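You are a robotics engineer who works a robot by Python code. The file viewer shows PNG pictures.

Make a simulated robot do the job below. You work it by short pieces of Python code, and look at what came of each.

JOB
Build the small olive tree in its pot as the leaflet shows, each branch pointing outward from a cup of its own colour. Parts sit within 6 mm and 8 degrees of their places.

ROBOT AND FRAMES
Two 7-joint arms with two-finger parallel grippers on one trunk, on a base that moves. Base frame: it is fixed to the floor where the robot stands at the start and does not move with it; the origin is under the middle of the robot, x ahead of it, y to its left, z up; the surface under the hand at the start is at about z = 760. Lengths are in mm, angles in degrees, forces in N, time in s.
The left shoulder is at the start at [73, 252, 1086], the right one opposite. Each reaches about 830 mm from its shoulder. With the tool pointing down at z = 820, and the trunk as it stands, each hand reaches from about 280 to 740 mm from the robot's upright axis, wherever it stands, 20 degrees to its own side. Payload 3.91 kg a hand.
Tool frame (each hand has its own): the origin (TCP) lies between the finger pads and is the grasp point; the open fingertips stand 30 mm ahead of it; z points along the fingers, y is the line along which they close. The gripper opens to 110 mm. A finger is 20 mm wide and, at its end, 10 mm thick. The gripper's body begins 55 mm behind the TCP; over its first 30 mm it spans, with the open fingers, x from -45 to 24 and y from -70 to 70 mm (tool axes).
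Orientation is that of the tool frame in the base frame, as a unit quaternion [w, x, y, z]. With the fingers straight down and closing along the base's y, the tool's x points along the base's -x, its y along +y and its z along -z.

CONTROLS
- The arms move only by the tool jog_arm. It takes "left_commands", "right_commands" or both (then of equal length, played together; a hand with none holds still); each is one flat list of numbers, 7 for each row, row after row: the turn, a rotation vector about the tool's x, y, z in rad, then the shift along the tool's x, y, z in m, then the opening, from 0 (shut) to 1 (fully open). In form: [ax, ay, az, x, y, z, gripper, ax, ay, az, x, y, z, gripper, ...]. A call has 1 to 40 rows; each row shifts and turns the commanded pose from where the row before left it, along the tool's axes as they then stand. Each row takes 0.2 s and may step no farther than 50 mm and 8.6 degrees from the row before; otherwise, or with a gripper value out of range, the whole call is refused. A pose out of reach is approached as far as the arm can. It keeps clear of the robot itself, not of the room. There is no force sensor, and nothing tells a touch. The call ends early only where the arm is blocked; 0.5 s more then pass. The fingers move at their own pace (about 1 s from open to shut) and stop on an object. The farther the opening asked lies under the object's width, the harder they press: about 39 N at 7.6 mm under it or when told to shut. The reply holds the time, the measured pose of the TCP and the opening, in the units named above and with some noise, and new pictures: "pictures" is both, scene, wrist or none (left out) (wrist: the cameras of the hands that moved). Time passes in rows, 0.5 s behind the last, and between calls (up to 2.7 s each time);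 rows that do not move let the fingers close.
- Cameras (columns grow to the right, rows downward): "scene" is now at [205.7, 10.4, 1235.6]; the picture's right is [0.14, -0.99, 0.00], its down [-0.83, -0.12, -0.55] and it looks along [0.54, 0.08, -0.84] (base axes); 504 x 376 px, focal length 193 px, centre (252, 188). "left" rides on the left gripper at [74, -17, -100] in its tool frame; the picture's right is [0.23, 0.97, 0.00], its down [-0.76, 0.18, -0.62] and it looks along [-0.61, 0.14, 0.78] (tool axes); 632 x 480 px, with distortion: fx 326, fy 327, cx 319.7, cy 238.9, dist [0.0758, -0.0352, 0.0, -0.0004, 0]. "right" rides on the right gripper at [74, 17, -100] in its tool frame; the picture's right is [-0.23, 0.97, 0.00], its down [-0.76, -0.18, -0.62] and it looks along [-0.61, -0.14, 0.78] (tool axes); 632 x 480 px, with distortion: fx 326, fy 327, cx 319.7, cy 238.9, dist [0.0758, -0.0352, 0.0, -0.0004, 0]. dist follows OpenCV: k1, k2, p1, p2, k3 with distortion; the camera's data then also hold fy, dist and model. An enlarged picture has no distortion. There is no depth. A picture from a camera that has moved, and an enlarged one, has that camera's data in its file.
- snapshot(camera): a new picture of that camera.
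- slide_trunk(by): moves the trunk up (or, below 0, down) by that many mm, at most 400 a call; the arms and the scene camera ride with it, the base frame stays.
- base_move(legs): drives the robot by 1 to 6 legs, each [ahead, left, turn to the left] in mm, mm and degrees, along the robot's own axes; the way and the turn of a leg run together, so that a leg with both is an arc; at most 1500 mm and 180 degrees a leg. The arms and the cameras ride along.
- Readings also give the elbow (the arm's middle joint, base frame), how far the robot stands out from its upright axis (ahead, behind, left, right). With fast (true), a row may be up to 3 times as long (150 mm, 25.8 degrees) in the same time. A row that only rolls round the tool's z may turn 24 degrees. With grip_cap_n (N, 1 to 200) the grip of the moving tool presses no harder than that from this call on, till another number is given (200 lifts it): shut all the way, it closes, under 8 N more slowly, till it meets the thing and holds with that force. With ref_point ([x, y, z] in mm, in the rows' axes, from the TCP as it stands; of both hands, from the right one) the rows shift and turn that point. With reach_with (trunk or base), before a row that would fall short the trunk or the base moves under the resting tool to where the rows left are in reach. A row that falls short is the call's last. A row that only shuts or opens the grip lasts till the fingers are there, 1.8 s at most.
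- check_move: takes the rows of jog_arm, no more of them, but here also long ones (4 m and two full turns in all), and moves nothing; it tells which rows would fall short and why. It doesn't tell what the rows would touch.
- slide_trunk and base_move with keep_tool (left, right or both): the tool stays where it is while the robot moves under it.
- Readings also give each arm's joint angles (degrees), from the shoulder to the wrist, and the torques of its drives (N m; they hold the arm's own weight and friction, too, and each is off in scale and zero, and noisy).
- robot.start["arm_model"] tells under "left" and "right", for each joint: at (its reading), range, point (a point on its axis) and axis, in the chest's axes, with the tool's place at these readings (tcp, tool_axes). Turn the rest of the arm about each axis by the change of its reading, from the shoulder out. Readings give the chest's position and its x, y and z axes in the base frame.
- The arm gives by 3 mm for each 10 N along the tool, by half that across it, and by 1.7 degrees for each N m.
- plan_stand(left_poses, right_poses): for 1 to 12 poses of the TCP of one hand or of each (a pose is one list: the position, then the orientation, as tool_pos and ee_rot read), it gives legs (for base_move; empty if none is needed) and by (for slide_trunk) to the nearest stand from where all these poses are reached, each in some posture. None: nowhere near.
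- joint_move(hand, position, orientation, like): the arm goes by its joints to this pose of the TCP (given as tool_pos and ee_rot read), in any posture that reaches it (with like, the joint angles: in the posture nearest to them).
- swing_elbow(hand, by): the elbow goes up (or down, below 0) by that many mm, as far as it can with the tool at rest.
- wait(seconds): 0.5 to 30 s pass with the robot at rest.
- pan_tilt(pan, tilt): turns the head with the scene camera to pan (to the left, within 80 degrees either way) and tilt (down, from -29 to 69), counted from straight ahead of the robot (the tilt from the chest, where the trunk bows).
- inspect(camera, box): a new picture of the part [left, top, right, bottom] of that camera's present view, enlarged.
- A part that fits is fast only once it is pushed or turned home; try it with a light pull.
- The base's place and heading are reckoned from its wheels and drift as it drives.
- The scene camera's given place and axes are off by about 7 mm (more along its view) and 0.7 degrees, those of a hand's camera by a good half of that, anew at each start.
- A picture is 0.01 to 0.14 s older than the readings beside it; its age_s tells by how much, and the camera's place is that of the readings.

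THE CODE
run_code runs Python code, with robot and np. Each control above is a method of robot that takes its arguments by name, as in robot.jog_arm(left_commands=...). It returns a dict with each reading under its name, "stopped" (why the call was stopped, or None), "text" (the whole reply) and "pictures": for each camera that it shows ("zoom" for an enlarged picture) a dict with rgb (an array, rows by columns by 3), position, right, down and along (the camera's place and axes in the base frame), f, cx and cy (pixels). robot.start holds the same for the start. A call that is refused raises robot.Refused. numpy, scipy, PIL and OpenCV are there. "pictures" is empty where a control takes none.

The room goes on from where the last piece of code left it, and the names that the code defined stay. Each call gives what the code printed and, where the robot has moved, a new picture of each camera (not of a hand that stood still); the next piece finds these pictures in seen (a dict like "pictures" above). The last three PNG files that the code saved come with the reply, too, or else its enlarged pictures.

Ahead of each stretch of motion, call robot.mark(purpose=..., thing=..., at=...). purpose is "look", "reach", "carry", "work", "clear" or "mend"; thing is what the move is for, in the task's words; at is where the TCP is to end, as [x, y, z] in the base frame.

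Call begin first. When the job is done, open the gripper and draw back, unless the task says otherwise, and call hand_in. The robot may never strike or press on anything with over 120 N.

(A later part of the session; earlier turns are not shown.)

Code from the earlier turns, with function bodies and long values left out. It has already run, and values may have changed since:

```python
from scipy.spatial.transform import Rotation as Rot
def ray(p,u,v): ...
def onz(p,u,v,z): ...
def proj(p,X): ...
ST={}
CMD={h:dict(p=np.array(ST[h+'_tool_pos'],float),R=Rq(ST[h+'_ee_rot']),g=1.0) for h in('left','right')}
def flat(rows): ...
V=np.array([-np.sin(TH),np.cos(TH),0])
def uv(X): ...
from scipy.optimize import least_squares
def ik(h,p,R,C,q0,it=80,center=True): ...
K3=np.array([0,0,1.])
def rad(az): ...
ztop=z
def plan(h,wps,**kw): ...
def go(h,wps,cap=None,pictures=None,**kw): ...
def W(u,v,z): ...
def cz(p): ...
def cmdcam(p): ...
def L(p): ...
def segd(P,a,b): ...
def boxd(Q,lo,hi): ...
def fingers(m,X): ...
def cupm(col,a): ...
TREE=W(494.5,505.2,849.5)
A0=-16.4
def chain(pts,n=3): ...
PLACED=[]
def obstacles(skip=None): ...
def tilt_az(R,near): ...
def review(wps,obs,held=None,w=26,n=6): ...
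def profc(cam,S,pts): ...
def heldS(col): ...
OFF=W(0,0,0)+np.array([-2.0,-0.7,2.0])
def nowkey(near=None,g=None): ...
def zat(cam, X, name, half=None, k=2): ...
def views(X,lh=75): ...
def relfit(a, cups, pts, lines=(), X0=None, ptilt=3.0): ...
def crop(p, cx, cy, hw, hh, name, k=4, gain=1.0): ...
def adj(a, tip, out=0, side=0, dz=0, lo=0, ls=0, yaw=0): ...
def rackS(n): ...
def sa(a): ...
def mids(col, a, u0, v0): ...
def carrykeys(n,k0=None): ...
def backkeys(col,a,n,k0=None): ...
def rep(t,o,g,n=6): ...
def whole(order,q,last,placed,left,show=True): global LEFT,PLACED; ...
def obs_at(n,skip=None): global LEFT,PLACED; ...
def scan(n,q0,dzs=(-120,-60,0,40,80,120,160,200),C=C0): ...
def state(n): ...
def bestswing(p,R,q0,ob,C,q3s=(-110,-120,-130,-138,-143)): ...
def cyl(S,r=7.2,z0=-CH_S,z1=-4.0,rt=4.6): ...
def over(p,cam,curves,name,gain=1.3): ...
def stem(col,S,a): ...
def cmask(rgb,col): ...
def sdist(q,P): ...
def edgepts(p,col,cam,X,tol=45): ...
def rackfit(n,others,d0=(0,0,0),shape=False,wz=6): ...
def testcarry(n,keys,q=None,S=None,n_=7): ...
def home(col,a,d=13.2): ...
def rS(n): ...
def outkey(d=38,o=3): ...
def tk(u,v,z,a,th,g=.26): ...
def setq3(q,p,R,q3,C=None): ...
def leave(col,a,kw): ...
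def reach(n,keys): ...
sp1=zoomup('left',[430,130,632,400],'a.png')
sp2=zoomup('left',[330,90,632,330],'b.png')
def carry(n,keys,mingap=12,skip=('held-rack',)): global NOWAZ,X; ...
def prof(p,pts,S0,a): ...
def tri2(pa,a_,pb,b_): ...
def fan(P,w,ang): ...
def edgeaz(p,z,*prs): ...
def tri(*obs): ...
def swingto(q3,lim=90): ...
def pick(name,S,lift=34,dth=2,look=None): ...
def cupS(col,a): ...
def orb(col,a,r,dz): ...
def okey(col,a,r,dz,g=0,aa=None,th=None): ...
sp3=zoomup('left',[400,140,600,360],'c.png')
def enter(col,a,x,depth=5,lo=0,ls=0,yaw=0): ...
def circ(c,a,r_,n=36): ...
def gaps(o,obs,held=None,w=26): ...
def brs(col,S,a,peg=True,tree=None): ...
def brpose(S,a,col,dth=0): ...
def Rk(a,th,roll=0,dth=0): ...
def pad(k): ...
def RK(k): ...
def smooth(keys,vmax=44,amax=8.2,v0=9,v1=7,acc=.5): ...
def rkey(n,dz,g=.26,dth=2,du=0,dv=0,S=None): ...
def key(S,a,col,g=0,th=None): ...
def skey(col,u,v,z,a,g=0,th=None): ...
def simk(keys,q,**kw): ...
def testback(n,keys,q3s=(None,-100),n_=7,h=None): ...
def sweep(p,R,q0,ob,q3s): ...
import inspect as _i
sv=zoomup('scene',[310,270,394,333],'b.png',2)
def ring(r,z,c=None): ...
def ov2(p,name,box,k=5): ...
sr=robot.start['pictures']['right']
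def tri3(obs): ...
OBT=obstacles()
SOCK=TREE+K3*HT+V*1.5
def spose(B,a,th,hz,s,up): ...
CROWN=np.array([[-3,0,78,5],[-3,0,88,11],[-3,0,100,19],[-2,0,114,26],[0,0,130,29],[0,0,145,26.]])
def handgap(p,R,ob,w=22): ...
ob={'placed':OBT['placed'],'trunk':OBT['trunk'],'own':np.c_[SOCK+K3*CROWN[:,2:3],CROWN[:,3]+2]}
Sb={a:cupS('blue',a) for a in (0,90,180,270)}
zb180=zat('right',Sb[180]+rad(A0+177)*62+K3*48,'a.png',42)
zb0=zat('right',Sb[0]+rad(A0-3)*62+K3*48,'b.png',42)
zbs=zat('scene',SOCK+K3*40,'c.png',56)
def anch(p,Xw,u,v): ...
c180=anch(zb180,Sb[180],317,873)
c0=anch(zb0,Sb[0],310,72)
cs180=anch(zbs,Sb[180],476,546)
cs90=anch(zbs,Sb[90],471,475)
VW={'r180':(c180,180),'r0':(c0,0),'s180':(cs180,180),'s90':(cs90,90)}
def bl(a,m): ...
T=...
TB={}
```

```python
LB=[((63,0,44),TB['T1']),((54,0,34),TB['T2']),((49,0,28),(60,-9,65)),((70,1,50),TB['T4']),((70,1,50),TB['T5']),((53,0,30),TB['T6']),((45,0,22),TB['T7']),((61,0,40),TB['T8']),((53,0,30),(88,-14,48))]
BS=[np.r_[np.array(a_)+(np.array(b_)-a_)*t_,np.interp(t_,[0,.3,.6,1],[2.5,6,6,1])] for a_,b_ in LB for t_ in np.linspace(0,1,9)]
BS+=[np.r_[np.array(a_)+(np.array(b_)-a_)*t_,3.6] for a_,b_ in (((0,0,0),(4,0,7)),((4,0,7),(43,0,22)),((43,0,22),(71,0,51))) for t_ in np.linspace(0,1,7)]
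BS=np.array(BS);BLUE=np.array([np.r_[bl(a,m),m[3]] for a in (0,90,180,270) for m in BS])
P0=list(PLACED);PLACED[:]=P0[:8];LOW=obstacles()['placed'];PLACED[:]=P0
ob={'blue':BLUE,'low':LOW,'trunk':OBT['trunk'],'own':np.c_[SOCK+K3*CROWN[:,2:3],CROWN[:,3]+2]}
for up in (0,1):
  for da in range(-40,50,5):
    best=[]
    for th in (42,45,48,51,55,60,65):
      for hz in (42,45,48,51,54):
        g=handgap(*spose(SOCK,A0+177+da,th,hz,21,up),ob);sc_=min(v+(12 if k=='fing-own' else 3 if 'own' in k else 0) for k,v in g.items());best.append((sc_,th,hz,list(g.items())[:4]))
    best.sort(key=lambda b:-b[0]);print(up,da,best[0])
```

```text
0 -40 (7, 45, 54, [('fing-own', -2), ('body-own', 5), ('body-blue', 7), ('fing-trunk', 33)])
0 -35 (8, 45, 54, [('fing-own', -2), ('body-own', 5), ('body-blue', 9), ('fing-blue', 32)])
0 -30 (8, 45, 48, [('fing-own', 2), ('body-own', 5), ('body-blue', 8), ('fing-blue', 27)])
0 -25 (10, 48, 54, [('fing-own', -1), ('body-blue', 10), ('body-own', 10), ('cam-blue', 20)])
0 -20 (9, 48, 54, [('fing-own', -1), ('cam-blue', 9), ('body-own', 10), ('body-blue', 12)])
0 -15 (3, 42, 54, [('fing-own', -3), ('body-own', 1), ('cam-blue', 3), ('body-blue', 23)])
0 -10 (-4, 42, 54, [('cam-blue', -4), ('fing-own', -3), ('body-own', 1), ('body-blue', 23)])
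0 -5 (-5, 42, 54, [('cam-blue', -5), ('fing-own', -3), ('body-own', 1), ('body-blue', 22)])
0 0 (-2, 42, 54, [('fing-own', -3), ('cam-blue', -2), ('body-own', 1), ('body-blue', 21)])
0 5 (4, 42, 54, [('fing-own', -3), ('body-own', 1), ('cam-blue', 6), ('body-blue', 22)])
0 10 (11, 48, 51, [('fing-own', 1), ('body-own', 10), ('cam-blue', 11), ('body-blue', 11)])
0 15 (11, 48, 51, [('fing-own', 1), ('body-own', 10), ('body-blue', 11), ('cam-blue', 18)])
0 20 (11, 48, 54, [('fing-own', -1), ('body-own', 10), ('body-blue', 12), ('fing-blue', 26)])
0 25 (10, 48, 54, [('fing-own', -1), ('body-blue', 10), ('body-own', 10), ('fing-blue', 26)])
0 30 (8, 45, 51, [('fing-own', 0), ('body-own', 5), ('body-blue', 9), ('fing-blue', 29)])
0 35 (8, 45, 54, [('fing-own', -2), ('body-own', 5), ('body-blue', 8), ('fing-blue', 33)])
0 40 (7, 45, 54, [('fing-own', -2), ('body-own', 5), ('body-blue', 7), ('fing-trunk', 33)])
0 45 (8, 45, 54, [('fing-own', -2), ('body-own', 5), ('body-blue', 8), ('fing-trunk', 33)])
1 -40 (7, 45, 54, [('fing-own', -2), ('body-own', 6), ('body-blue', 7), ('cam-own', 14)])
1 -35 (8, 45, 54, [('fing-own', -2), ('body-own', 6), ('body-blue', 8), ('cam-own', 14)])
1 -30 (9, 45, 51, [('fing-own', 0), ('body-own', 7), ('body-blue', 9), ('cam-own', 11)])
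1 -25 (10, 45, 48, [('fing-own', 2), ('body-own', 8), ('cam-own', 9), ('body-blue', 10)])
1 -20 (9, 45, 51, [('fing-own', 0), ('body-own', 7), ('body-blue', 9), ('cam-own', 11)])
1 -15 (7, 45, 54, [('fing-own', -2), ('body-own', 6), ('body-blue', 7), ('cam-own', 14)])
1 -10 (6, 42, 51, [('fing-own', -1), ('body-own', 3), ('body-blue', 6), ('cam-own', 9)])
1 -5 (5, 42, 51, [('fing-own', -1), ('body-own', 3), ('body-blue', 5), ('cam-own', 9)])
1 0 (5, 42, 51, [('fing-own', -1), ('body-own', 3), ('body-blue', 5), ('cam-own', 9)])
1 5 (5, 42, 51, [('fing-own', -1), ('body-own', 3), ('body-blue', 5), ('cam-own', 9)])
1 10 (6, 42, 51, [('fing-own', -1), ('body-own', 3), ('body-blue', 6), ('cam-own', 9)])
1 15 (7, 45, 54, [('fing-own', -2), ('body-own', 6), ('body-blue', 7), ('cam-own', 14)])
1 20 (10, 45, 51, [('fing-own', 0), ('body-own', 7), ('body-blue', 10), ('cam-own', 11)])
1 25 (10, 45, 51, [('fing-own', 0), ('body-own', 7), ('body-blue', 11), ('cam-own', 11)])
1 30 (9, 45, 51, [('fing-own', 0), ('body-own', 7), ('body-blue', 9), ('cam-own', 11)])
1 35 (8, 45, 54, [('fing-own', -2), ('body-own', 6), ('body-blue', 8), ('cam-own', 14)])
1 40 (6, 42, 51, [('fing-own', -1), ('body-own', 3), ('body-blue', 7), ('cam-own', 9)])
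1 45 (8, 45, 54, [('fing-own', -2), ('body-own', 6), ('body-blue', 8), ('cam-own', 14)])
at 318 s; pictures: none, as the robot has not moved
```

```python
Cn=(np.array(ST['chest position']),np.array(ST['chest axes']).T)
SB=W(331,-49,787)
OBA={'blue':BLUE,'low':LOW,'trunk':OBT['trunk'],'pot':OBT['pot'],'right':OBT['right'],'leaflet':OBT['leaflet']}
def ikbest(p,R,C=Cn,q3s=(-125,-105,-85,-65)):
    out=[]
    for q7 in (-120,0,120):
        q,e,m,pts=ik('left',p,R,C,np.array([110,40,-105,90,-80,70,q7]),it=60,center=False)
        if e<1:
            for q3 in q3s:
                q2=setq3(q,p,R,q3,C);q2,e2,m2,pts=ik('left',p,R,C,q2,it=8,center=False)
                if e2<1 and not any(np.abs(q2-o_[0]).max()<5 for o_ in out): out.append((q2,e2,m2,pts,p,R))
    return out
for up,azs in ((0,(107,17,197,67,157)),(1,(112,68,158,22))):
    for a in azs:
        p,R=spose(SB,A0+a,48 if not up else 45,52,21,up);print('PICK up',up,a)
        for o_ in ikbest(p,R): print('   ',np.round(o_[0]).astype(int),'mg',round(o_[2]),'elb',np.round(uv(o_[3][3])),'wr',np.round(uv(o_[3][5])),list(gaps([o_],OBA).items())[:2])
```

```text
PICK up 0 107
    [  20   15  -61  111 -156   55  172] mg 0 elb [149. 375. 938.] wr [284. 101. 980.] [('elbow-low', (145, 0)), ('upper-low', (145, 0))]
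PICK up 0 17
    [  83  -10 -125   58  -33   68   62] mg 13 elb [ 375.  230. 1155.] wr [481.  -2. 980.] [('upper-low', (77, 0)), ('elbow-low', (78, 0))]
    [  72   -5 -105   58  -56   76   71] mg 18 elb [ 361.  252. 1108.] wr [481.  -2. 980.] [('fore-low', (67, 0)), ('elbow-low', (74, 0))]
    [ 62  -4 -85  58 -78  87  76] mg 19 elb [ 334.  257. 1063.] wr [481.  -2. 980.] [('fore-low', (63, 0)), ('elbow-low', (68, 0))]
    [ 51  -7 -65  58 -98  99  76] mg 16 elb [ 299.  244. 1026.] wr [481.  -2. 980.] [('upper-low', (94, 0)), ('elbow-low', (95, 0))]
PICK up 0 197
PICK up 0 67
    [  85   10 -125   95  -54   15  114] mg 22 elb [ 387.  344. 1163.] wr [391.  96. 980.] [('elbow-low', (-5, 0)), ('upper-low', (3, 0))]
    [  69   17 -105   95  -84   31  130] mg 40 elb [ 352.  380. 1094.] wr [391.  96. 980.] [('elbow-low', (-41, 0)), ('upper-low', (5, 0))]
    [ 54  18 -85  95 -97  48 130] mg 41 elb [ 303.  388. 1031.] wr [391.  96. 980.] [('elbow-low', (19, 0)), ('upper-low', (27, 0))]
    [  38   14  -65   95 -109   64  125] mg 37 elb [244. 368. 978.] wr [391.  96. 980.] [('elbow-low', (70, 0)), ('upper-low', (71, 0))]
PICK up 0 157
PICK up 1 112
PICK up 1 68
    [  86    9 -125   96  -68   15  -50] mg 22 elb [ 389.  340. 1169.] wr [385.  90. 988.] [('elbow-low', (3, 0)), ('upper-low', (8, 0))]
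    [  70   16 -105   96  -91   33  -42] mg 39 elb [ 354.  377. 1097.] wr [385.  90. 988.] [('elbow-low', (-39, 0)), ('upper-low', (5, 0))]
    [  54   18  -85   96 -103   50  -45] mg 41 elb [ 305.  385. 1032.] wr [385.  90. 988.] [('elbow-low', (18, 0)), ('upper-low', (26, 0))]
    [  38   14  -65   96 -113   66  -51] mg 37 elb [244. 364. 977.] wr [385.  90. 988.] [('elbow-low', (73, 0)), ('upper-low', (75, 0))]
    [  96    0 -139   96 -164   -7   57] mg 0 elb [ 399.  291. 1222.] wr [385.  90. 988.] [('elbow-blue', (37, 0)), ('fore-blue', (50, 0))]
PICK up 1 158
PICK up 1 22
    [  85   -7 -125   65  -35   60 -112] mg 16 elb [ 382.  245. 1166.] wr [469.   8. 988.] [('elbow-low', (67, 0)), ('upper-low', (67, 0))]
    [  73   -2 -105   65  -59   70 -101] mg 21 elb [ 366.  272. 1112.] wr [469.   8. 988.] [('elbow-low', (54, 0)), ('upper-low', (56, 0))]
    [ 61  -1 -85  65 -80  82 -97] mg 22 elb [ 336.  277. 1061.] wr [469.   8. 988.] [('elbow-low', (48, 0)), ('upper-low', (50, 0))]
    [  49   -4  -65   65 -100   95  -97] mg 19 elb [ 295.  262. 1017.] wr [469.   8. 988.] [('elbow-low', (89, 0)), ('upper-low', (89, 0))]
at 318 s; pictures: none, as the robot has not moved
```

```python
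for up,azs in ((0,(105,195,155,245)),(1,(110,200,156,246))):
    for a in azs:
        p,R=spose(SOCK+K3*20,A0+a,48 if not up else 45,52,21,up);print('PLACE up',up,a)
        for o_ in ikbest(p,R): print('   ',np.round(o_[0]).astype(int),'mg',round(o_[2]),'elb',np.round(uv(o_[3][3])),'wr',np.round(uv(o_[3][5])),[kv for kv in gaps([o_],OBA).items() if kv[0].split('-')[0] in ('fore','elbow','upper','wrist')][:2])
```

```text
PLACE up 0 105
    [ 140   79 -125   82  -38   82  107] mg 22 elb [ 147.  635. 1301.] wr [ 452.  658. 1342.] [('wrist-blue', (82, 0)), ('fore-blue', (102, 0))]
    [ 123   80 -105   82  -42   85  109] mg 30 elb [ 150.  637. 1285.] wr [ 452.  658. 1342.] [('wrist-blue', (82, 0)), ('fore-blue', (102, 0))]
    [106  81 -85  82 -45  87 112] mg 28 elb [ 153.  637. 1271.] wr [ 452.  658. 1342.] [('wrist-blue', (82, 0)), ('fore-blue', (102, 0))]
    [ 90  80 -65  82 -49  89 114] mg 26 elb [ 157.  636. 1257.] wr [ 452.  658. 1342.] [('wrist-blue', (82, 0)), ('fore-blue', (102, 0))]
PLACE up 0 195
    [ 150   89 -125  130 -119   76 -121] mg 14 elb [ 104.  646. 1271.] wr [ 343.  465. 1342.] [('fore-blue', (76, 0)), ('wrist-blue', (82, 0))]
    [ 130   89 -105  130 -119   77 -121] mg 14 elb [ 105.  646. 1269.] wr [ 343.  465. 1342.] [('fore-blue', (75, 0)), ('wrist-blue', (82, 0))]
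    [ 110   89  -85  130 -119   77 -122] mg 14 elb [ 105.  646. 1267.] wr [ 343.  465. 1342.] [('fore-blue', (75, 0)), ('wrist-blue', (82, 0))]
    [  91   89  -65  130 -119   77 -122] mg 14 elb [ 106.  646. 1265.] wr [ 343.  465. 1342.] [('fore-blue', (74, 0)), ('wrist-blue', (82, 0))]
PLACE up 0 155
PLACE up 0 245
    [ 140   60 -125  119 -114  105  -66] mg 10 elb [ 220.  589. 1369.] wr [ 430.  364. 1342.] [('wrist-blue', (88, 0)), ('fore-blue', (95, 0))]
    [ 124   64 -105  119 -120  114  -70] mg 1 elb [ 229.  598. 1325.] wr [ 430.  364. 1342.] [('fore-blue', (74, 0)), ('wrist-blue', (88, 0))]
PLACE up 1 110
    [ 142   81 -125   86  -43   80  -66] mg 22 elb [ 138.  638. 1298.] wr [ 442.  646. 1350.] [('wrist-blue', (92, 0)), ('fore-blue', (112, 0))]
    [ 125   82 -105   86  -47   82  -64] mg 33 elb [ 141.  639. 1284.] wr [ 442.  646. 1350.] [('wrist-blue', (92, 0)), ('fore-blue', (112, 0))]
    [108  82 -85  86 -50  84 -62] mg 31 elb [ 144.  639. 1272.] wr [ 442.  646. 1350.] [('wrist-blue', (92, 0)), ('fore-blue', (112, 0))]
    [ 90  82 -65  86 -52  86 -60] mg 29 elb [ 147.  639. 1259.] wr [ 442.  646. 1350.] [('wrist-blue', (92, 0)), ('fore-blue', (112, 0))]
PLACE up 1 200
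    [ 150   85 -125  128 -117   80   65] mg 16 elb [ 118.  643. 1289.] wr [ 355.  454. 1350.] [('fore-blue', (79, 0)), ('wrist-blue', (92, 0))]
    [ 130   86 -105  128 -117   82   64] mg 16 elb [ 121.  643. 1279.] wr [ 355.  454. 1350.] [('fore-blue', (76, 0)), ('wrist-blue', (92, 0))]
    [ 111   86  -85  128 -118   83   63] mg 16 elb [ 124.  643. 1272.] wr [ 355.  454. 1350.] [('fore-blue', (74, 0)), ('wrist-blue', (92, 0))]
    [  92   85  -65  128 -119   85   62] mg 16 elb [ 127.  643. 1264.] wr [ 355.  454. 1350.] [('fore-blue', (71, 0)), ('wrist-blue', (92, 0))]
PLACE up 1 156
    [ 154   96 -125  115  -85   66   -1] mg 16 elb [  81.  648. 1241.] wr [ 358.  566. 1350.] [('wrist-blue', (93, 0)), ('fore-blue', (97, 0))]
    [ 132   95 -105  115  -83   63   -1] mg 29 elb [  77.  648. 1251.] wr [ 358.  566. 1350.] [('wrist-blue', (93, 0)), ('fore-blue', (100, 0))]
    [111  94 -85 115 -82  62  -2] mg 29 elb [  74.  648. 1260.] wr [ 358.  566. 1350.] [('wrist-blue', (93, 0)), ('fore-blue', (102, 0))]
    [ 89  95 -65 115 -81  60  -2] mg 29 elb [  71.  648. 1269.] wr [ 358.  566. 1350.] [('wrist-blue', (93, 0)), ('fore-blue', (105, 0))]
PLACE up 1 246
    [ 141   60 -125  118 -111  105  114] mg 10 elb [ 219.  589. 1371.] wr [ 435.  370. 1350.] [('wrist-blue', (93, 0)), ('fore-blue', (98, 0))]
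    [ 125   64 -105  118 -117  113  110] mg 2 elb [ 229.  598. 1328.] wr [ 435.  370. 1350.] [('fore-blue', (79, 0)), ('wrist-blue', (93, 0))]
at 318 s; pictures: none, as the robot has not moved
```

```python
def anch2(cam,Xw,u,v):
    cam=dict(cam);o,d=ray(cam,u,v);cam['position']=o+(np.eye(3)-np.outer(d,d))@(Xw-o);return cam
SBASE=W(330.7,-49.1,817)
ct=anch2(ztop,SBASE,434/2,497/2);csr=anch2(sr,SBASE,130+622/6,48/6);csv=L(sv)
print(uv(ct['position']),uv(csr['position']),uv(csv['position']))
def t3(nm,ob_):
    X_,r_=tri3(ob_);d=uv(X_)-uv(SB);print(nm,np.round(d,1),'r %.1f az %.0f'%(np.hypot(*d[:2]),np.degrees(np.arctan2(d[1],d[0]))),r_);return d
sR=lambda u,v:(csr,130+u/6,v/6)
t3('top',[(ct,436/2,354/2),sR(495,135)])
t3('A',[(ct,368/2,202/2),sR(490,422),(csv,487/2,252/2)]);t3('A',[(ct,368/2,202/2),sR(490,422)]);t3('A',[(ct,368/2,202/2),(csv,487/2,252/2)])
t3('A2',[(ct,404/2,216/2),sR(455,392),(csv,503/2,288/2)]);t3('A2',[(ct,404/2,216/2),sR(455,392)])
t3('B',[(ct,429/2,240/2),sR(375,248),(csv,527/2,348/2)]);t3('B',[(ct,429/2,240/2),sR(375,248)])
t3('C',[(ct,371/2,330/2),sR(585,228)])
crop(ztop,450,380,140,200,'a.png',3,1.8)
```

```text
[ 203.87   -2.27 1249.82] [ 297.15   29.88 1198.64] [ 146.37  104.26 1433.8 ]
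top [  3.7  -2.3 108.1] r 4.3 az -32 [1.4 1.4]
A [ 28.9   1.1 138.3] r 28.9 az 2 [0.2 0.8 0.9]
A [ 29.6   1.2 136.4] r 29.6 az 2 [0.2 0.2]
A [ 26.    2.1 144.5] r 26.0 az 5 [0.2 0.2]
A2 [ 28.5  -6.4 126.4] r 29.3 az -13 [0.2 1.  1.2]
A2 [ 29.3  -6.4 124. ] r 30.0 az -12 [0.3 0.3]
B [  9.1  -4.5 153.8] r 10.1 az -26 [0.1 0.7 0.6]
B [  9.3  -4.4 152.8] r 10.3 az -25 [0.3 0.3]
C [ 12.    9.2 113.4] r 15.1 az 37 [1.3 1.3]
at 318 s; pictures: a.png
```

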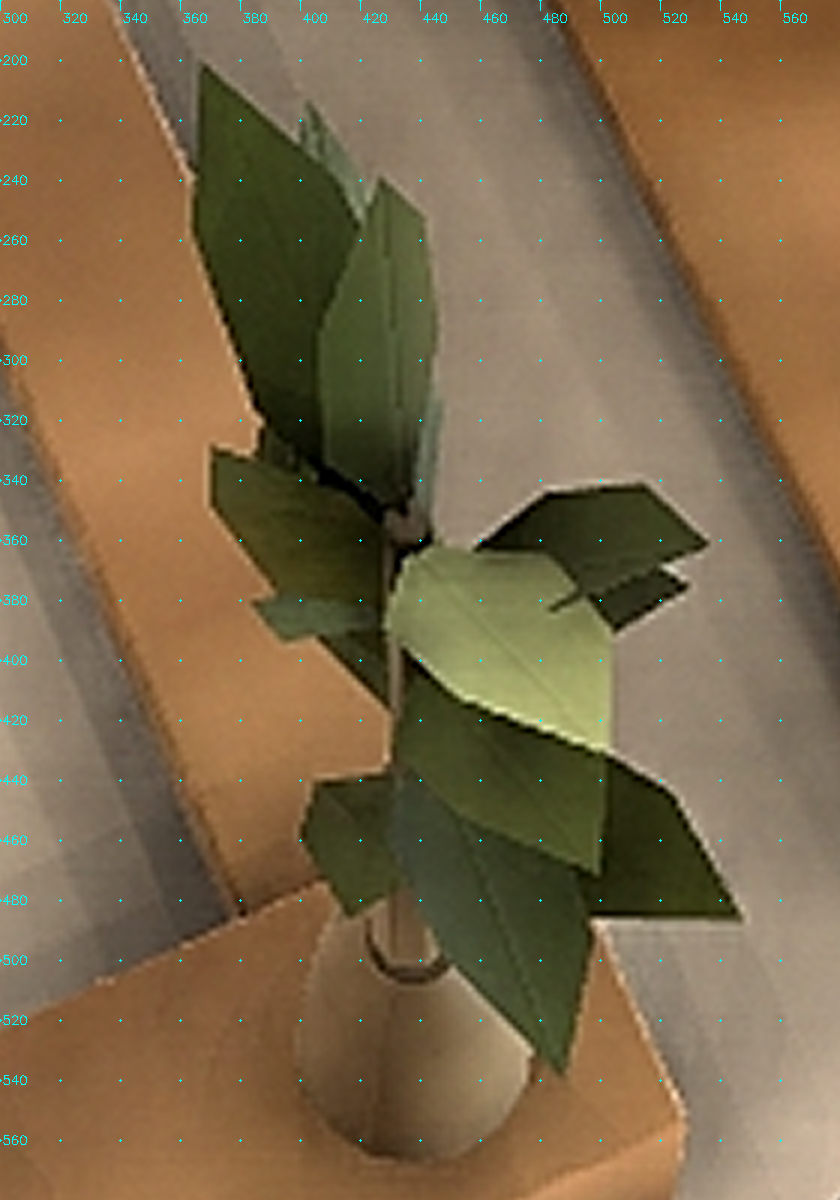

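```python
TH,HZ,SS=48,51,21
def pk(B,a,g=0,back=0,th=None):
    p,R=spose(B,A0+a,TH,HZ,SS,0);return (p-R.apply([0,0,back]),A0+a,TH if th is None else th,g,0,0)
def sk(u,v,z,a): return pk(W(u,v,z),a)
SPM=np.array([[0,0,-27,7],[0,0,-14,7],[0,0,4,12],[0,0,20,10],[0,0,36,4],[1,0,52,4],[-3,0,68,4],[-5,0,82,8],[-15,5,97,12],[-22,11,105,4],[-12,-12,105,18],[0,0,110,14],[16,0,122,10],[29,1,138,3],[29,-6,125,3],[20,-4,113,6],[-5,-8,130,22],[9,-4,150,6]],float)
def sprig_at(B,a): return np.c_[B+Rot.from_euler('z',A0+a,degrees=True).apply(SPM[:,:3]),SPM[:,3]]
k_=pk(SB,15);HS=sprig_at(SB,0);HELD=np.c_[RK(k_).inv().apply(HS[:,:3]-k_[0]),HS[:,3]]
RAIL=np.array([np.r_[W(u,v,773),15] for u in (332,527) for v in range(-75,300,12)]+[np.r_[W(u,v,790),22] for u in range(340,480,25) for v in (-125,-160)])
OBA.update(rail=RAIL)
c=CMD['left'];zt=c['R'].apply([0,0,1]);kw=(c['p']-zt*38,A0-92,3,.24,-10,-.2);print(np.degrees((RK(kw)*c['R'].inv()).magnitude()),uv(kw[0]))
kb=[kw,(W(500,452,1240),A0-90,3,.24,-6,0),(W(500,370,1262),A0-70,4,.24,0,0),(W(480,200,1140),A0-25,18,.24,0,0),(W(440,20,985),A0+10,42,.24,0,0),pk(SB,15,.24,55)]
o=simk(kb,ST['left_joint angles'],v0=14);rep('back',o,gaps(o,dict(OBA,sprig=HS),None,28),8);print(np.round([o_[0] for o_ in o[::3]]).astype(int))
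o2=simk([kb[-1],pk(SB,15,.24)],o[-1][0]);rep('grip',o2,gaps(o2,dict(OBA,sprig=HS[7:]),None,24),8)
kc=[pk(SB+K3*42,15),sk(338,-20,900,22),sk(355,100,1020,48),sk(375,260,1150,76),sk(405,395,1205,96),sk(460,470,1196,102),pk(SOCK+K3*43,103)]
o3=simk(kc,o2[-1][0]);rep('carry',o3,gaps(o3,OBA,HELD,8),8);print(np.round([o_[0] for o_ in o3[::3]]).astype(int))
o4=simk([kc[-1],pk(SOCK,103)],o3[-1][0]);rep('seat',o4,gaps(o4,OBA,None,24),8)
```

```text
0.56370035334313 [ 501.97  454.52 1193.96]
back 22 end [  80   -7 -109   53  -47   81   66] elb [ 374  243 1144] mg 3.2 ik 0.0 fing-blue:13@2 fing-sprig:16@20 fore-blue:27@15 elbow-blue:36@14 elbow-low:54@17 body-sprig:54@21 body-blue:55@0 upper-low:55@17
[[ 120   58  -97   89  -77  110  -62]
 [ 125   54  -95   93  -74  109  -36]
 [ 124   44  -97   96  -70  106   -1]
 [ 119   32 -102   94  -66  101   29]
 [ 110   18 -105   83  -58   96   51]
 [  97    5 -106   66  -49   91   63]
 [  84   -4 -108   56  -47   84   66]
 [  80   -7 -109   53  -47   81   66]]
grip 5 end [  76   -8 -111   56  -49   75   67] elb [ 365  240 1123] mg 15.5 ik 0.0 fing-sprig:6@4 body-sprig:11@4 fing-rail:37@4 cam-rail:58@4 body-rail:64@4 fore-low:66@1 elbow-low:71@0 upper-low:71@0
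carry 21 end [ 124   79 -103   79  -41   89  109] elb [ 159  634 1292] mg 19.7 ik 0.0 elbow-blue:-4@6 held-trunk:2@20 fore-blue:11@4 upper-blue:12@5 held-rail:19@0 held-blue:22@19 elbow-low:27@3 upper-low:28@2
[[  82   -3 -109   67  -48   74   74]
 [  91   11 -106   88  -45   67   87]
 [ 102   36 -105  111  -43   58  102]
 [ 115   59 -104  121  -39   61  113]
 [ 125   78 -102  119  -38   73  122]
 [ 130   86  -99  106  -41   84  126]
 [ 126   80 -102   84  -42   88  113]]
seat 4 end [ 120   80 -106   81  -41   84  105] elb [ 152  636 1282] mg 27.5 ik 0.0 body-blue:11@3 cam-blue:20@3 fing-blue:27@3 fing-trunk:30@3 cam-low:59@3 wrist-blue:61@3 fore-blue:81@3 body-low:85@3
at 318 s; pictures: none, as the robot has not moved
```

```python
def tb(kb,q3s):
    for q3 in q3s:
        q=setq3(ST['left_joint angles'],kb[0][0],RK(kb[0]),q3 or ST['left_joint angles'][2])
        o=simk(kb,q,v0=14);rep('back',o,gaps(o,dict(OBA,sprig=HS),None,28),7)
    return o
kb=[kw,(W(470,425,1222),A0-80,3,.24,-4,0),(W(440,320,1235),A0-50,6,.24,0,0),(W(440,170,1180),A0-14,20,.24,0,0),(W(430,20,1020),A0+11,42,.24,0,0),pk(SB,15,.24,55)]
tb(kb,(None,-88))
print()
kc=[pk(SB+K3*42,15),sk(336,-35,920,18),sk(350,20,1070,30),sk(375,140,1205,56),sk(395,290,1238,82),sk(425,420,1222,99),sk(470,480,1196,103),pk(SOCK+K3*43,103)]
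for q3 in (-110,-98,-122):
    q=setq3(o2[-1][0],kc[0][0],RK(kc[0]),q3);o3=simk(kc,q);rep('carry',o3,gaps(o3[:-2],OBA,HELD,8),8)
print(np.round([o_[0] for o_ in o3[::3]]).astype(int))
```

```text
back 23 end [  81   -8 -113   53  -43   80   64] elb [ 376  240 1152] mg 6.6 ik 0.0 fing-blue:-1@2 fing-sprig:13@20 fore-blue:37@16 elbow-blue:42@16 body-blue:44@0 fing-trunk:52@0 body-sprig:54@22
back 23 end [  77   -6 -105   53  -52   83   67] elb [ 371  246 1135] mg 2.1 ik 0.0 fing-blue:-1@2 fing-sprig:13@20 fore-blue:22@15 elbow-blue:34@15 body-blue:44@0 elbow-low:45@18 upper-low:46@18

carry 24 end [ 123   79 -102   79  -41   89  110] elb [ 159  634 1291] mg 19.0 ik 0.0 held-rail:18@0 held-trunk:19@21 fore-blue:20@5 held-blue:23@21 elbow-blue:31@5 elbow-low:42@2 upper-low:43@2 upper-blue:53@8
carry 24 end [103  79 -77  79 -46  92 113] elb [ 164  634 1272] mg 20.7 ik 0.0 elbow-blue:2@9 elbow-low:5@4 upper-low:7@4 upper-blue:13@9 fore-blue:14@6 held-rail:18@0 held-trunk:19@21 held-blue:23@21
carry 24 end [ 146   76 -131   79  -35   85  105] elb [ 154  631 1319] mg 13.2 ik 0.0 held-rail:18@0 held-trunk:19@21 held-blue:23@21 elbow-blue:51@4 cam-blue:56@21 held-low:56@18 fore-blue:59@4 fing-blue:59@20
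[[  89   -7 -121   66  -33   69   66]
 [ 100    0 -117   80  -30   67   74]
 [ 114   13 -113   95  -24   66   84]
 [ 127   30 -112  104  -18   67   95]
 [ 140   50 -116  111  -18   69  108]
 [ 152   70 -123  111  -27   75  121]
 [ 157   83 -126  102  -38   84  124]
 [ 149   78 -130   84  -36   85  109]]
at 318 s; pictures: none, as the robot has not moved
```

```python
kb=[kw,(W(480,458,1212),A0-86,3,.24,-5,0),(W(436,428,1230),A0-68,3,.24,0,0),(W(415,320,1240),A0-42,7,.24,0,0),(W(430,150,1195),A0-10,22,.24,0,0),(W(432,10,1040),A0+11,42,.24,0,0),(W(412,-25,930),A0+15,48,.24,0,0),pk(SB,15,.24,55)]
o=tb(kb,(None,-88))
print(robot.check_move(left_commands=flat(plan('left',[dict(p=kw[0],R=RK(kw),step=40)]+smooth(kb+[pk(SB,15,.24)],v0=14))[0]))['text'])
print()
kc=[pk(SB+K3*42,15),sk(334,-44,930,16),sk(340,-20,1100,24),sk(355,70,1225,42),sk(385,250,1255,74),sk(420,410,1226,97),sk(470,480,1196,103),pk(SOCK+K3*43,103)]
for q3 in (-98,-122,-110):
    q=setq3(o2[-1][0],kc[0][0],RK(kc[0]),q3);o3=simk(kc,q);rep('carry',o3,gaps(o3[:-2],OBA,HELD,8),8)
print(np.round([o_[0] for o_ in o3[::3]]).astype(int))
```

```text
back 24 end [  82   -8 -114   53  -42   79   64] elb [ 377  239 1154] mg 6.7 ik 0.0 fing-sprig:17@22 fing-blue:18@0 body-blue:45@0 fing-trunk:47@0 elbow-blue:50@17 fore-blue:51@17 body-sprig:54@23
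back 24 end [  78   -6 -106   53  -51   82   67] elb [ 372  246 1137] mg 2.2 ik 0.0 fing-sprig:17@22 fing-blue:18@0 fore-blue:35@16 elbow-blue:41@16 body-blue:45@0 fing-trunk:47@0 body-sprig:54@23
every row is in reach

carry 25 end [102  79 -76  79 -47  92 113] elb [ 165  633 1271] mg 20.5 ik 0.0 held-trunk:19@22 held-rail:19@0 held-blue:24@22 fore-blue:29@8 elbow-blue:29@11 elbow-low:30@4 upper-blue:31@11 upper-low:32@4
carry 25 end [ 144   77 -128   79  -35   85  106] elb [ 154  631 1315] mg 15.4 ik 0.0 held-trunk:19@22 held-rail:19@0 held-blue:24@22 cam-blue:57@22 held-low:58@19 fing-blue:59@21 elbow-blue:62@3 body-blue:62@22
carry 25 end [ 122   79 -101   79  -42   89  110] elb [ 159  634 1290] mg 18.8 ik 0.0 held-trunk:19@22 held-rail:19@0 held-blue:24@22 elbow-blue:41@5 fore-blue:48@5 elbow-low:49@2 upper-low:50@2 cam-blue:57@22
[[  82   -4 -109   66  -48   75   73]
 [  91    1 -105   77  -44   76   82]
 [ 103    8  -97   88  -36   77   93]
 [ 114   20  -91   95  -28   78  106]
 [ 122   42  -90  106  -26   76  118]
 [ 128   65  -93  110  -30   80  127]
 [ 130   81  -95  106  -38   85  129]
 [ 126   82  -99   89  -43   88  118]
 [ 122   79 -101   79  -42   89  110]]
at 318 s; pictures: scene
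```

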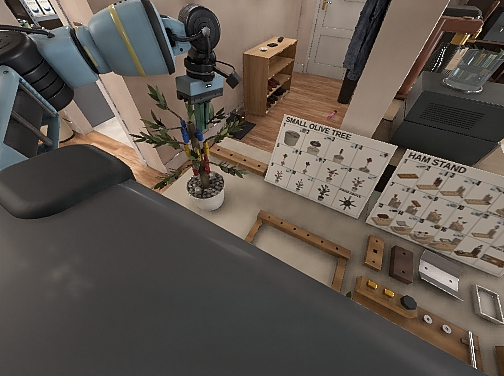

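```python
ROLL=0
robot.mark(purpose='clear',thing='blue branch',at=list(map(float,kw[0])))
go('left',[dict(g=.24),dict(p=c['p']-zt*10,step=10),dict(p=kw[0],R=RK(kw),step=15)]);PLACED.append(('blue',270))
zat('scene',TREE+K3*290,'b.png',60);zat('right',SOCK+K3*10,'c.png')
o=tb(kb,(None,))
```

```text
left pos [ 610.4  287.  1192.8] err [-2.52 -0.9  -1.16] rot err [0.27 0.09 0.32] grip 26.5 J [118.0, 58.0, -97.5, 89.8, -77.1, 109.3, -61.6]
back 24 end [  81   -7 -112   53  -44   80   64] elb [ 376  241 1151] mg 5.9 ik 0.0 fing-sprig:17@22 fing-blue:18@0 body-blue:45@0 fing-trunk:47@0 fore-blue:48@17 elbow-blue:48@17 body-sprig:54@23
at 319 s; pictures: scene, left, b.png, c.png
```

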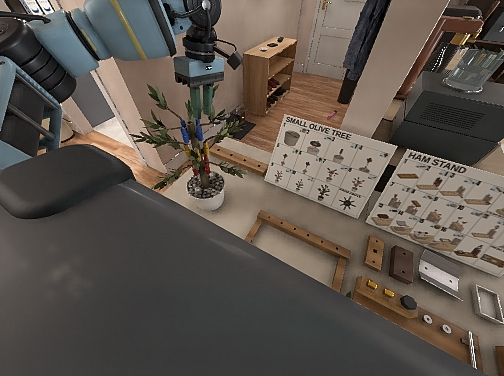

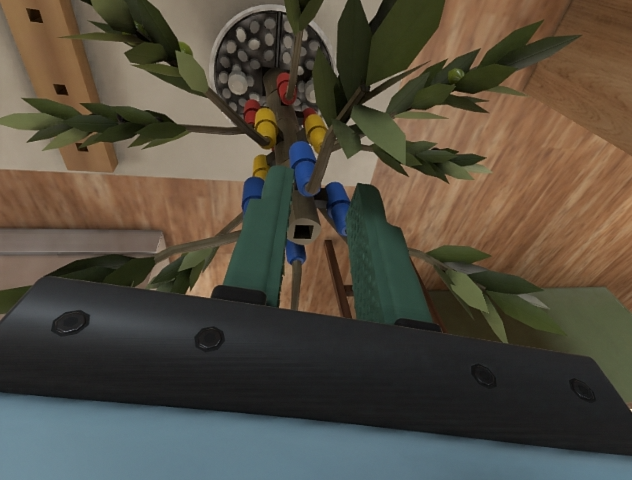

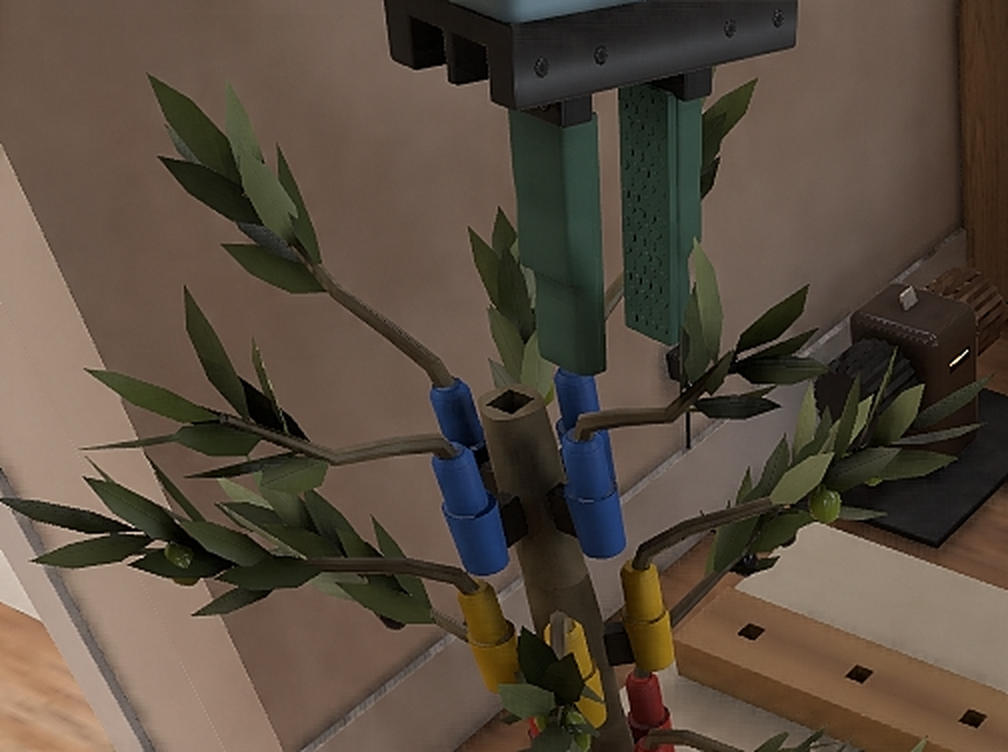

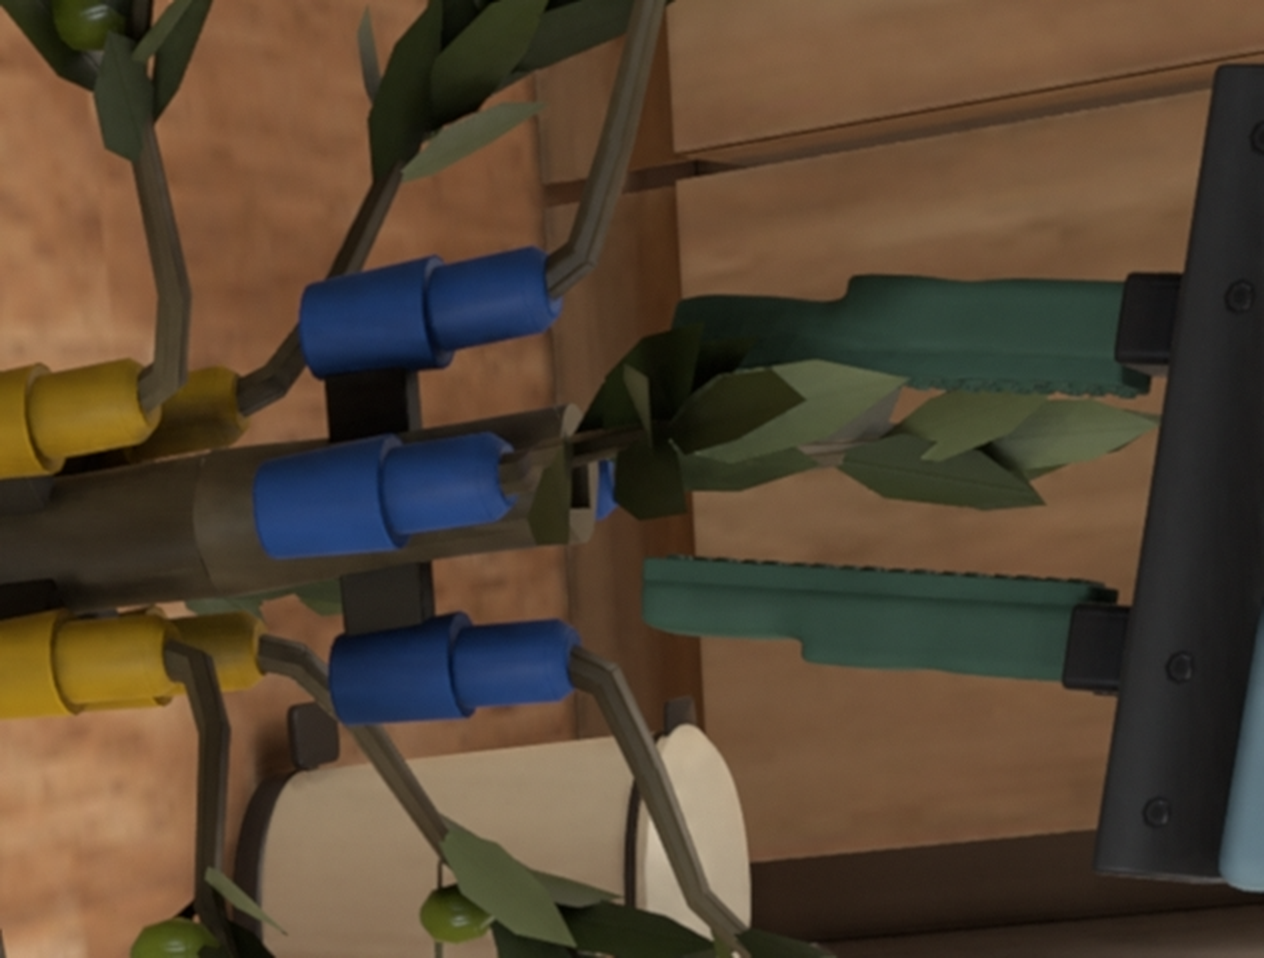

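```python
kb[-2]=(W(416,-24,935),A0+15,48,.24,0,0);kb[-1]=pk(SB,15,.24,60)
o=tb(kb,(None,))
robot.mark(purpose='reach',thing='top sprig',at=list(map(float,pk(SB,15)[0])))
go('left',smooth(kb,v0=12));NOWAZ=A0+15;print('elbow',uv(ST['left_elbow']),'chest',ST['chest position'])
h1=zat('left',SB+K3*30+OFF,'a.png',75);h2=zat('left',SB+K3*75+OFF,'b.png',150)
```

```text
back 24 end [  81   -7 -112   52  -44   80   64] elb [ 377  241 1152] mg 5.8 ik 0.0 fing-sprig:17@22 fing-blue:18@0 body-blue:45@0 fing-trunk:47@0 fore-blue:48@17 elbow-blue:48@17 body-sprig:58@23
left pos [ 360.9 -148.1  891.8] err [-1.49 -3.   -0.4 ] rot err [ 0.12  0.05 -0.03] grip 26.5 J [80.8, -7.9, -111.6, 51.7, -44.3, 80.8, 64.3]
elbow [ 373.7   238.16 1149.3 ] chest [61.7, 46.1, 1259.1]
at 325 s; pictures: scene, left, a.png, b.png
```

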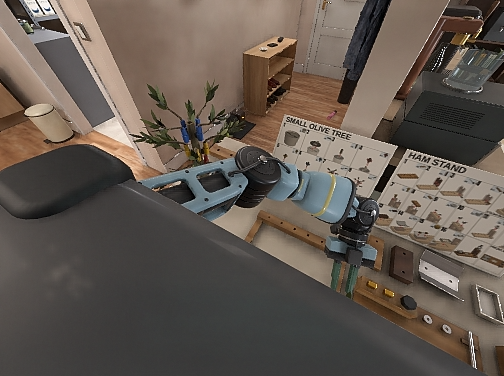

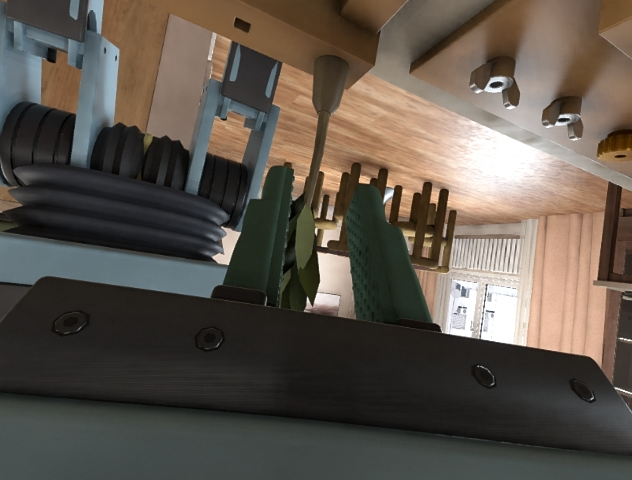

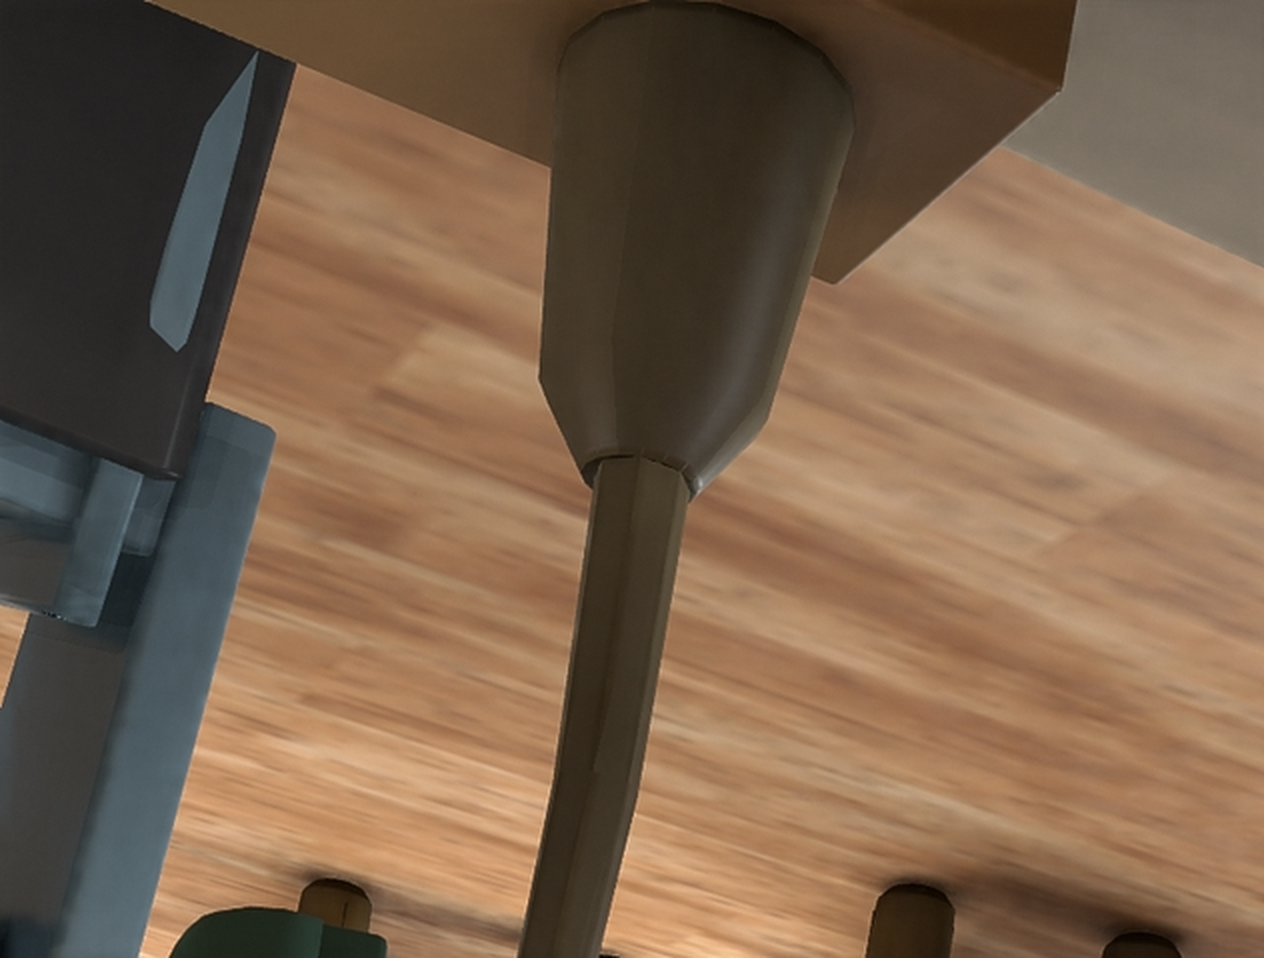

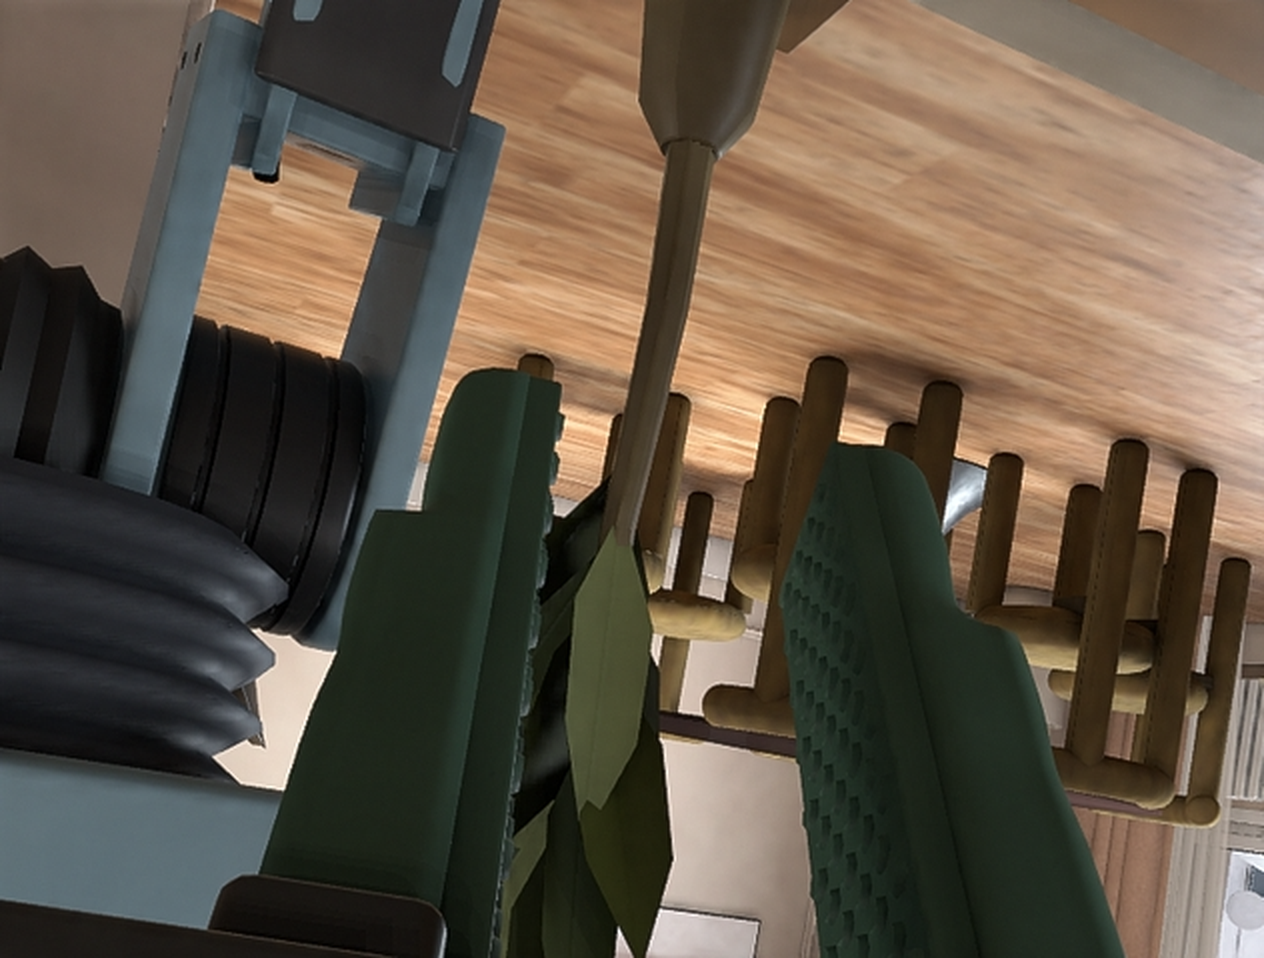

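```python
ch1,ch2=L(h1),L(h2)
for nm,ob in (('base',[(sp1,1025,283),(sp2,330,385),(sp3,598,283),(h1,641,478)]),('bend',[(sp1,1061,390),(sp2,332,520),(sp3,632,402),(h1,594,790)]),('node2',[(sp1,1088,572),(sp3,661,620),(h2,612,528)]),('tipL',[(sp1,1242,815),(h2,600,808)]),('tipL2',[(sp1,1264,800),(h2,643,958)])):
    X_,r_=tri3([(L(p),u/2,v/2) for p,u,v in ob]);print(nm,uv(X_),r_)
print('foot',uv(onz(ch1,706/2,87/2,787.5)),'base',uv(onz(ch1,641/2,478/2,817)),'cam',uv(ch1['position']))
o_,d_=ray(ch1,706/2,87/2);dist=np.linalg.norm(onz(ch1,706/2,87/2,787.5)-o_);a_,b_=ray(ch1,559/2,65/2)[1],ray(ch1,853/2,110/2)[1];print('foot dia',np.linalg.norm(a_-b_)*dist,dist)
a_,b_=ray(ch1,571/2,660/2)[1],ray(ch1,657/2,672/2)[1];print('stem dia',np.linalg.norm(a_-b_)*np.linalg.norm(SB+K3*43-o_))
kg=pk(SB,15);Rg=RK(kg)
for nm,(p_,u,v) in dict(foot=(h1,706,87),base=(h1,641,478),s43=(h1,614,666),bend=(h1,594,790),s62=(h1,563,950),s75=(h2,622,500)).items():
    o_,d_=ray(L(p_),u/2,v/2);n_=rad(A0+15);X_=o_+d_*((SB-o_)@n_)/(d_@n_);print(nm,np.round(Rg.inv().apply(X_-kg[0]),1),'z',round(X_[2]-787,1))
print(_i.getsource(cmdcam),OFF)
```

```text
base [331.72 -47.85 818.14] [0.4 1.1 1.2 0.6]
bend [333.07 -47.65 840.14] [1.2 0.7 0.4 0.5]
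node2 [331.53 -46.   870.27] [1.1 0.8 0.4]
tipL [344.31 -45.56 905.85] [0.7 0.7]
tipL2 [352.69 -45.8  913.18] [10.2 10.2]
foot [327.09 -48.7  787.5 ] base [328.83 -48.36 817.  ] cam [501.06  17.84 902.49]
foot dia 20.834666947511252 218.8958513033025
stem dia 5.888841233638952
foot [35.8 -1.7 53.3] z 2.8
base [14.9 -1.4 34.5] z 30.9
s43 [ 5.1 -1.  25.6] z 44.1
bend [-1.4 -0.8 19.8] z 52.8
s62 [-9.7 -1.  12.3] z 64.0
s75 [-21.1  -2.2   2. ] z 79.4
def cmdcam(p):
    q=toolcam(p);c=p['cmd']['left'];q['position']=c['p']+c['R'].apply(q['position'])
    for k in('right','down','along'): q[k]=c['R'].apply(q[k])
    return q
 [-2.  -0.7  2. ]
at 325 s; pictures: none, as the robot has not moved
```

```python
SB2=SB+K3*.6+V*.2;kg=pk(SB2,15);zt=Rg.apply([0,0,1])
go('left',[dict(p=kg[0]-zt*24,R=Rg,step=12.1,g=.2),dict(p=kg[0],step=8.1,g=.16),dict(g=0)])
g1=zat('left',SB+K3*20+OFF,'a.png',110);g2=zat('scene',SB+K3*120,'b.png')
```

```text
left pos [ 316.1 -146.4  852.6] err [-1.77 -2.58 -0.05] rot err [0.21 0.05 0.18] grip 5.1 J [77.3, -8.7, -115.2, 55.7, -45.0, 73.4, 65.9]
at 327 s; pictures: scene, left, a.png, b.png
```

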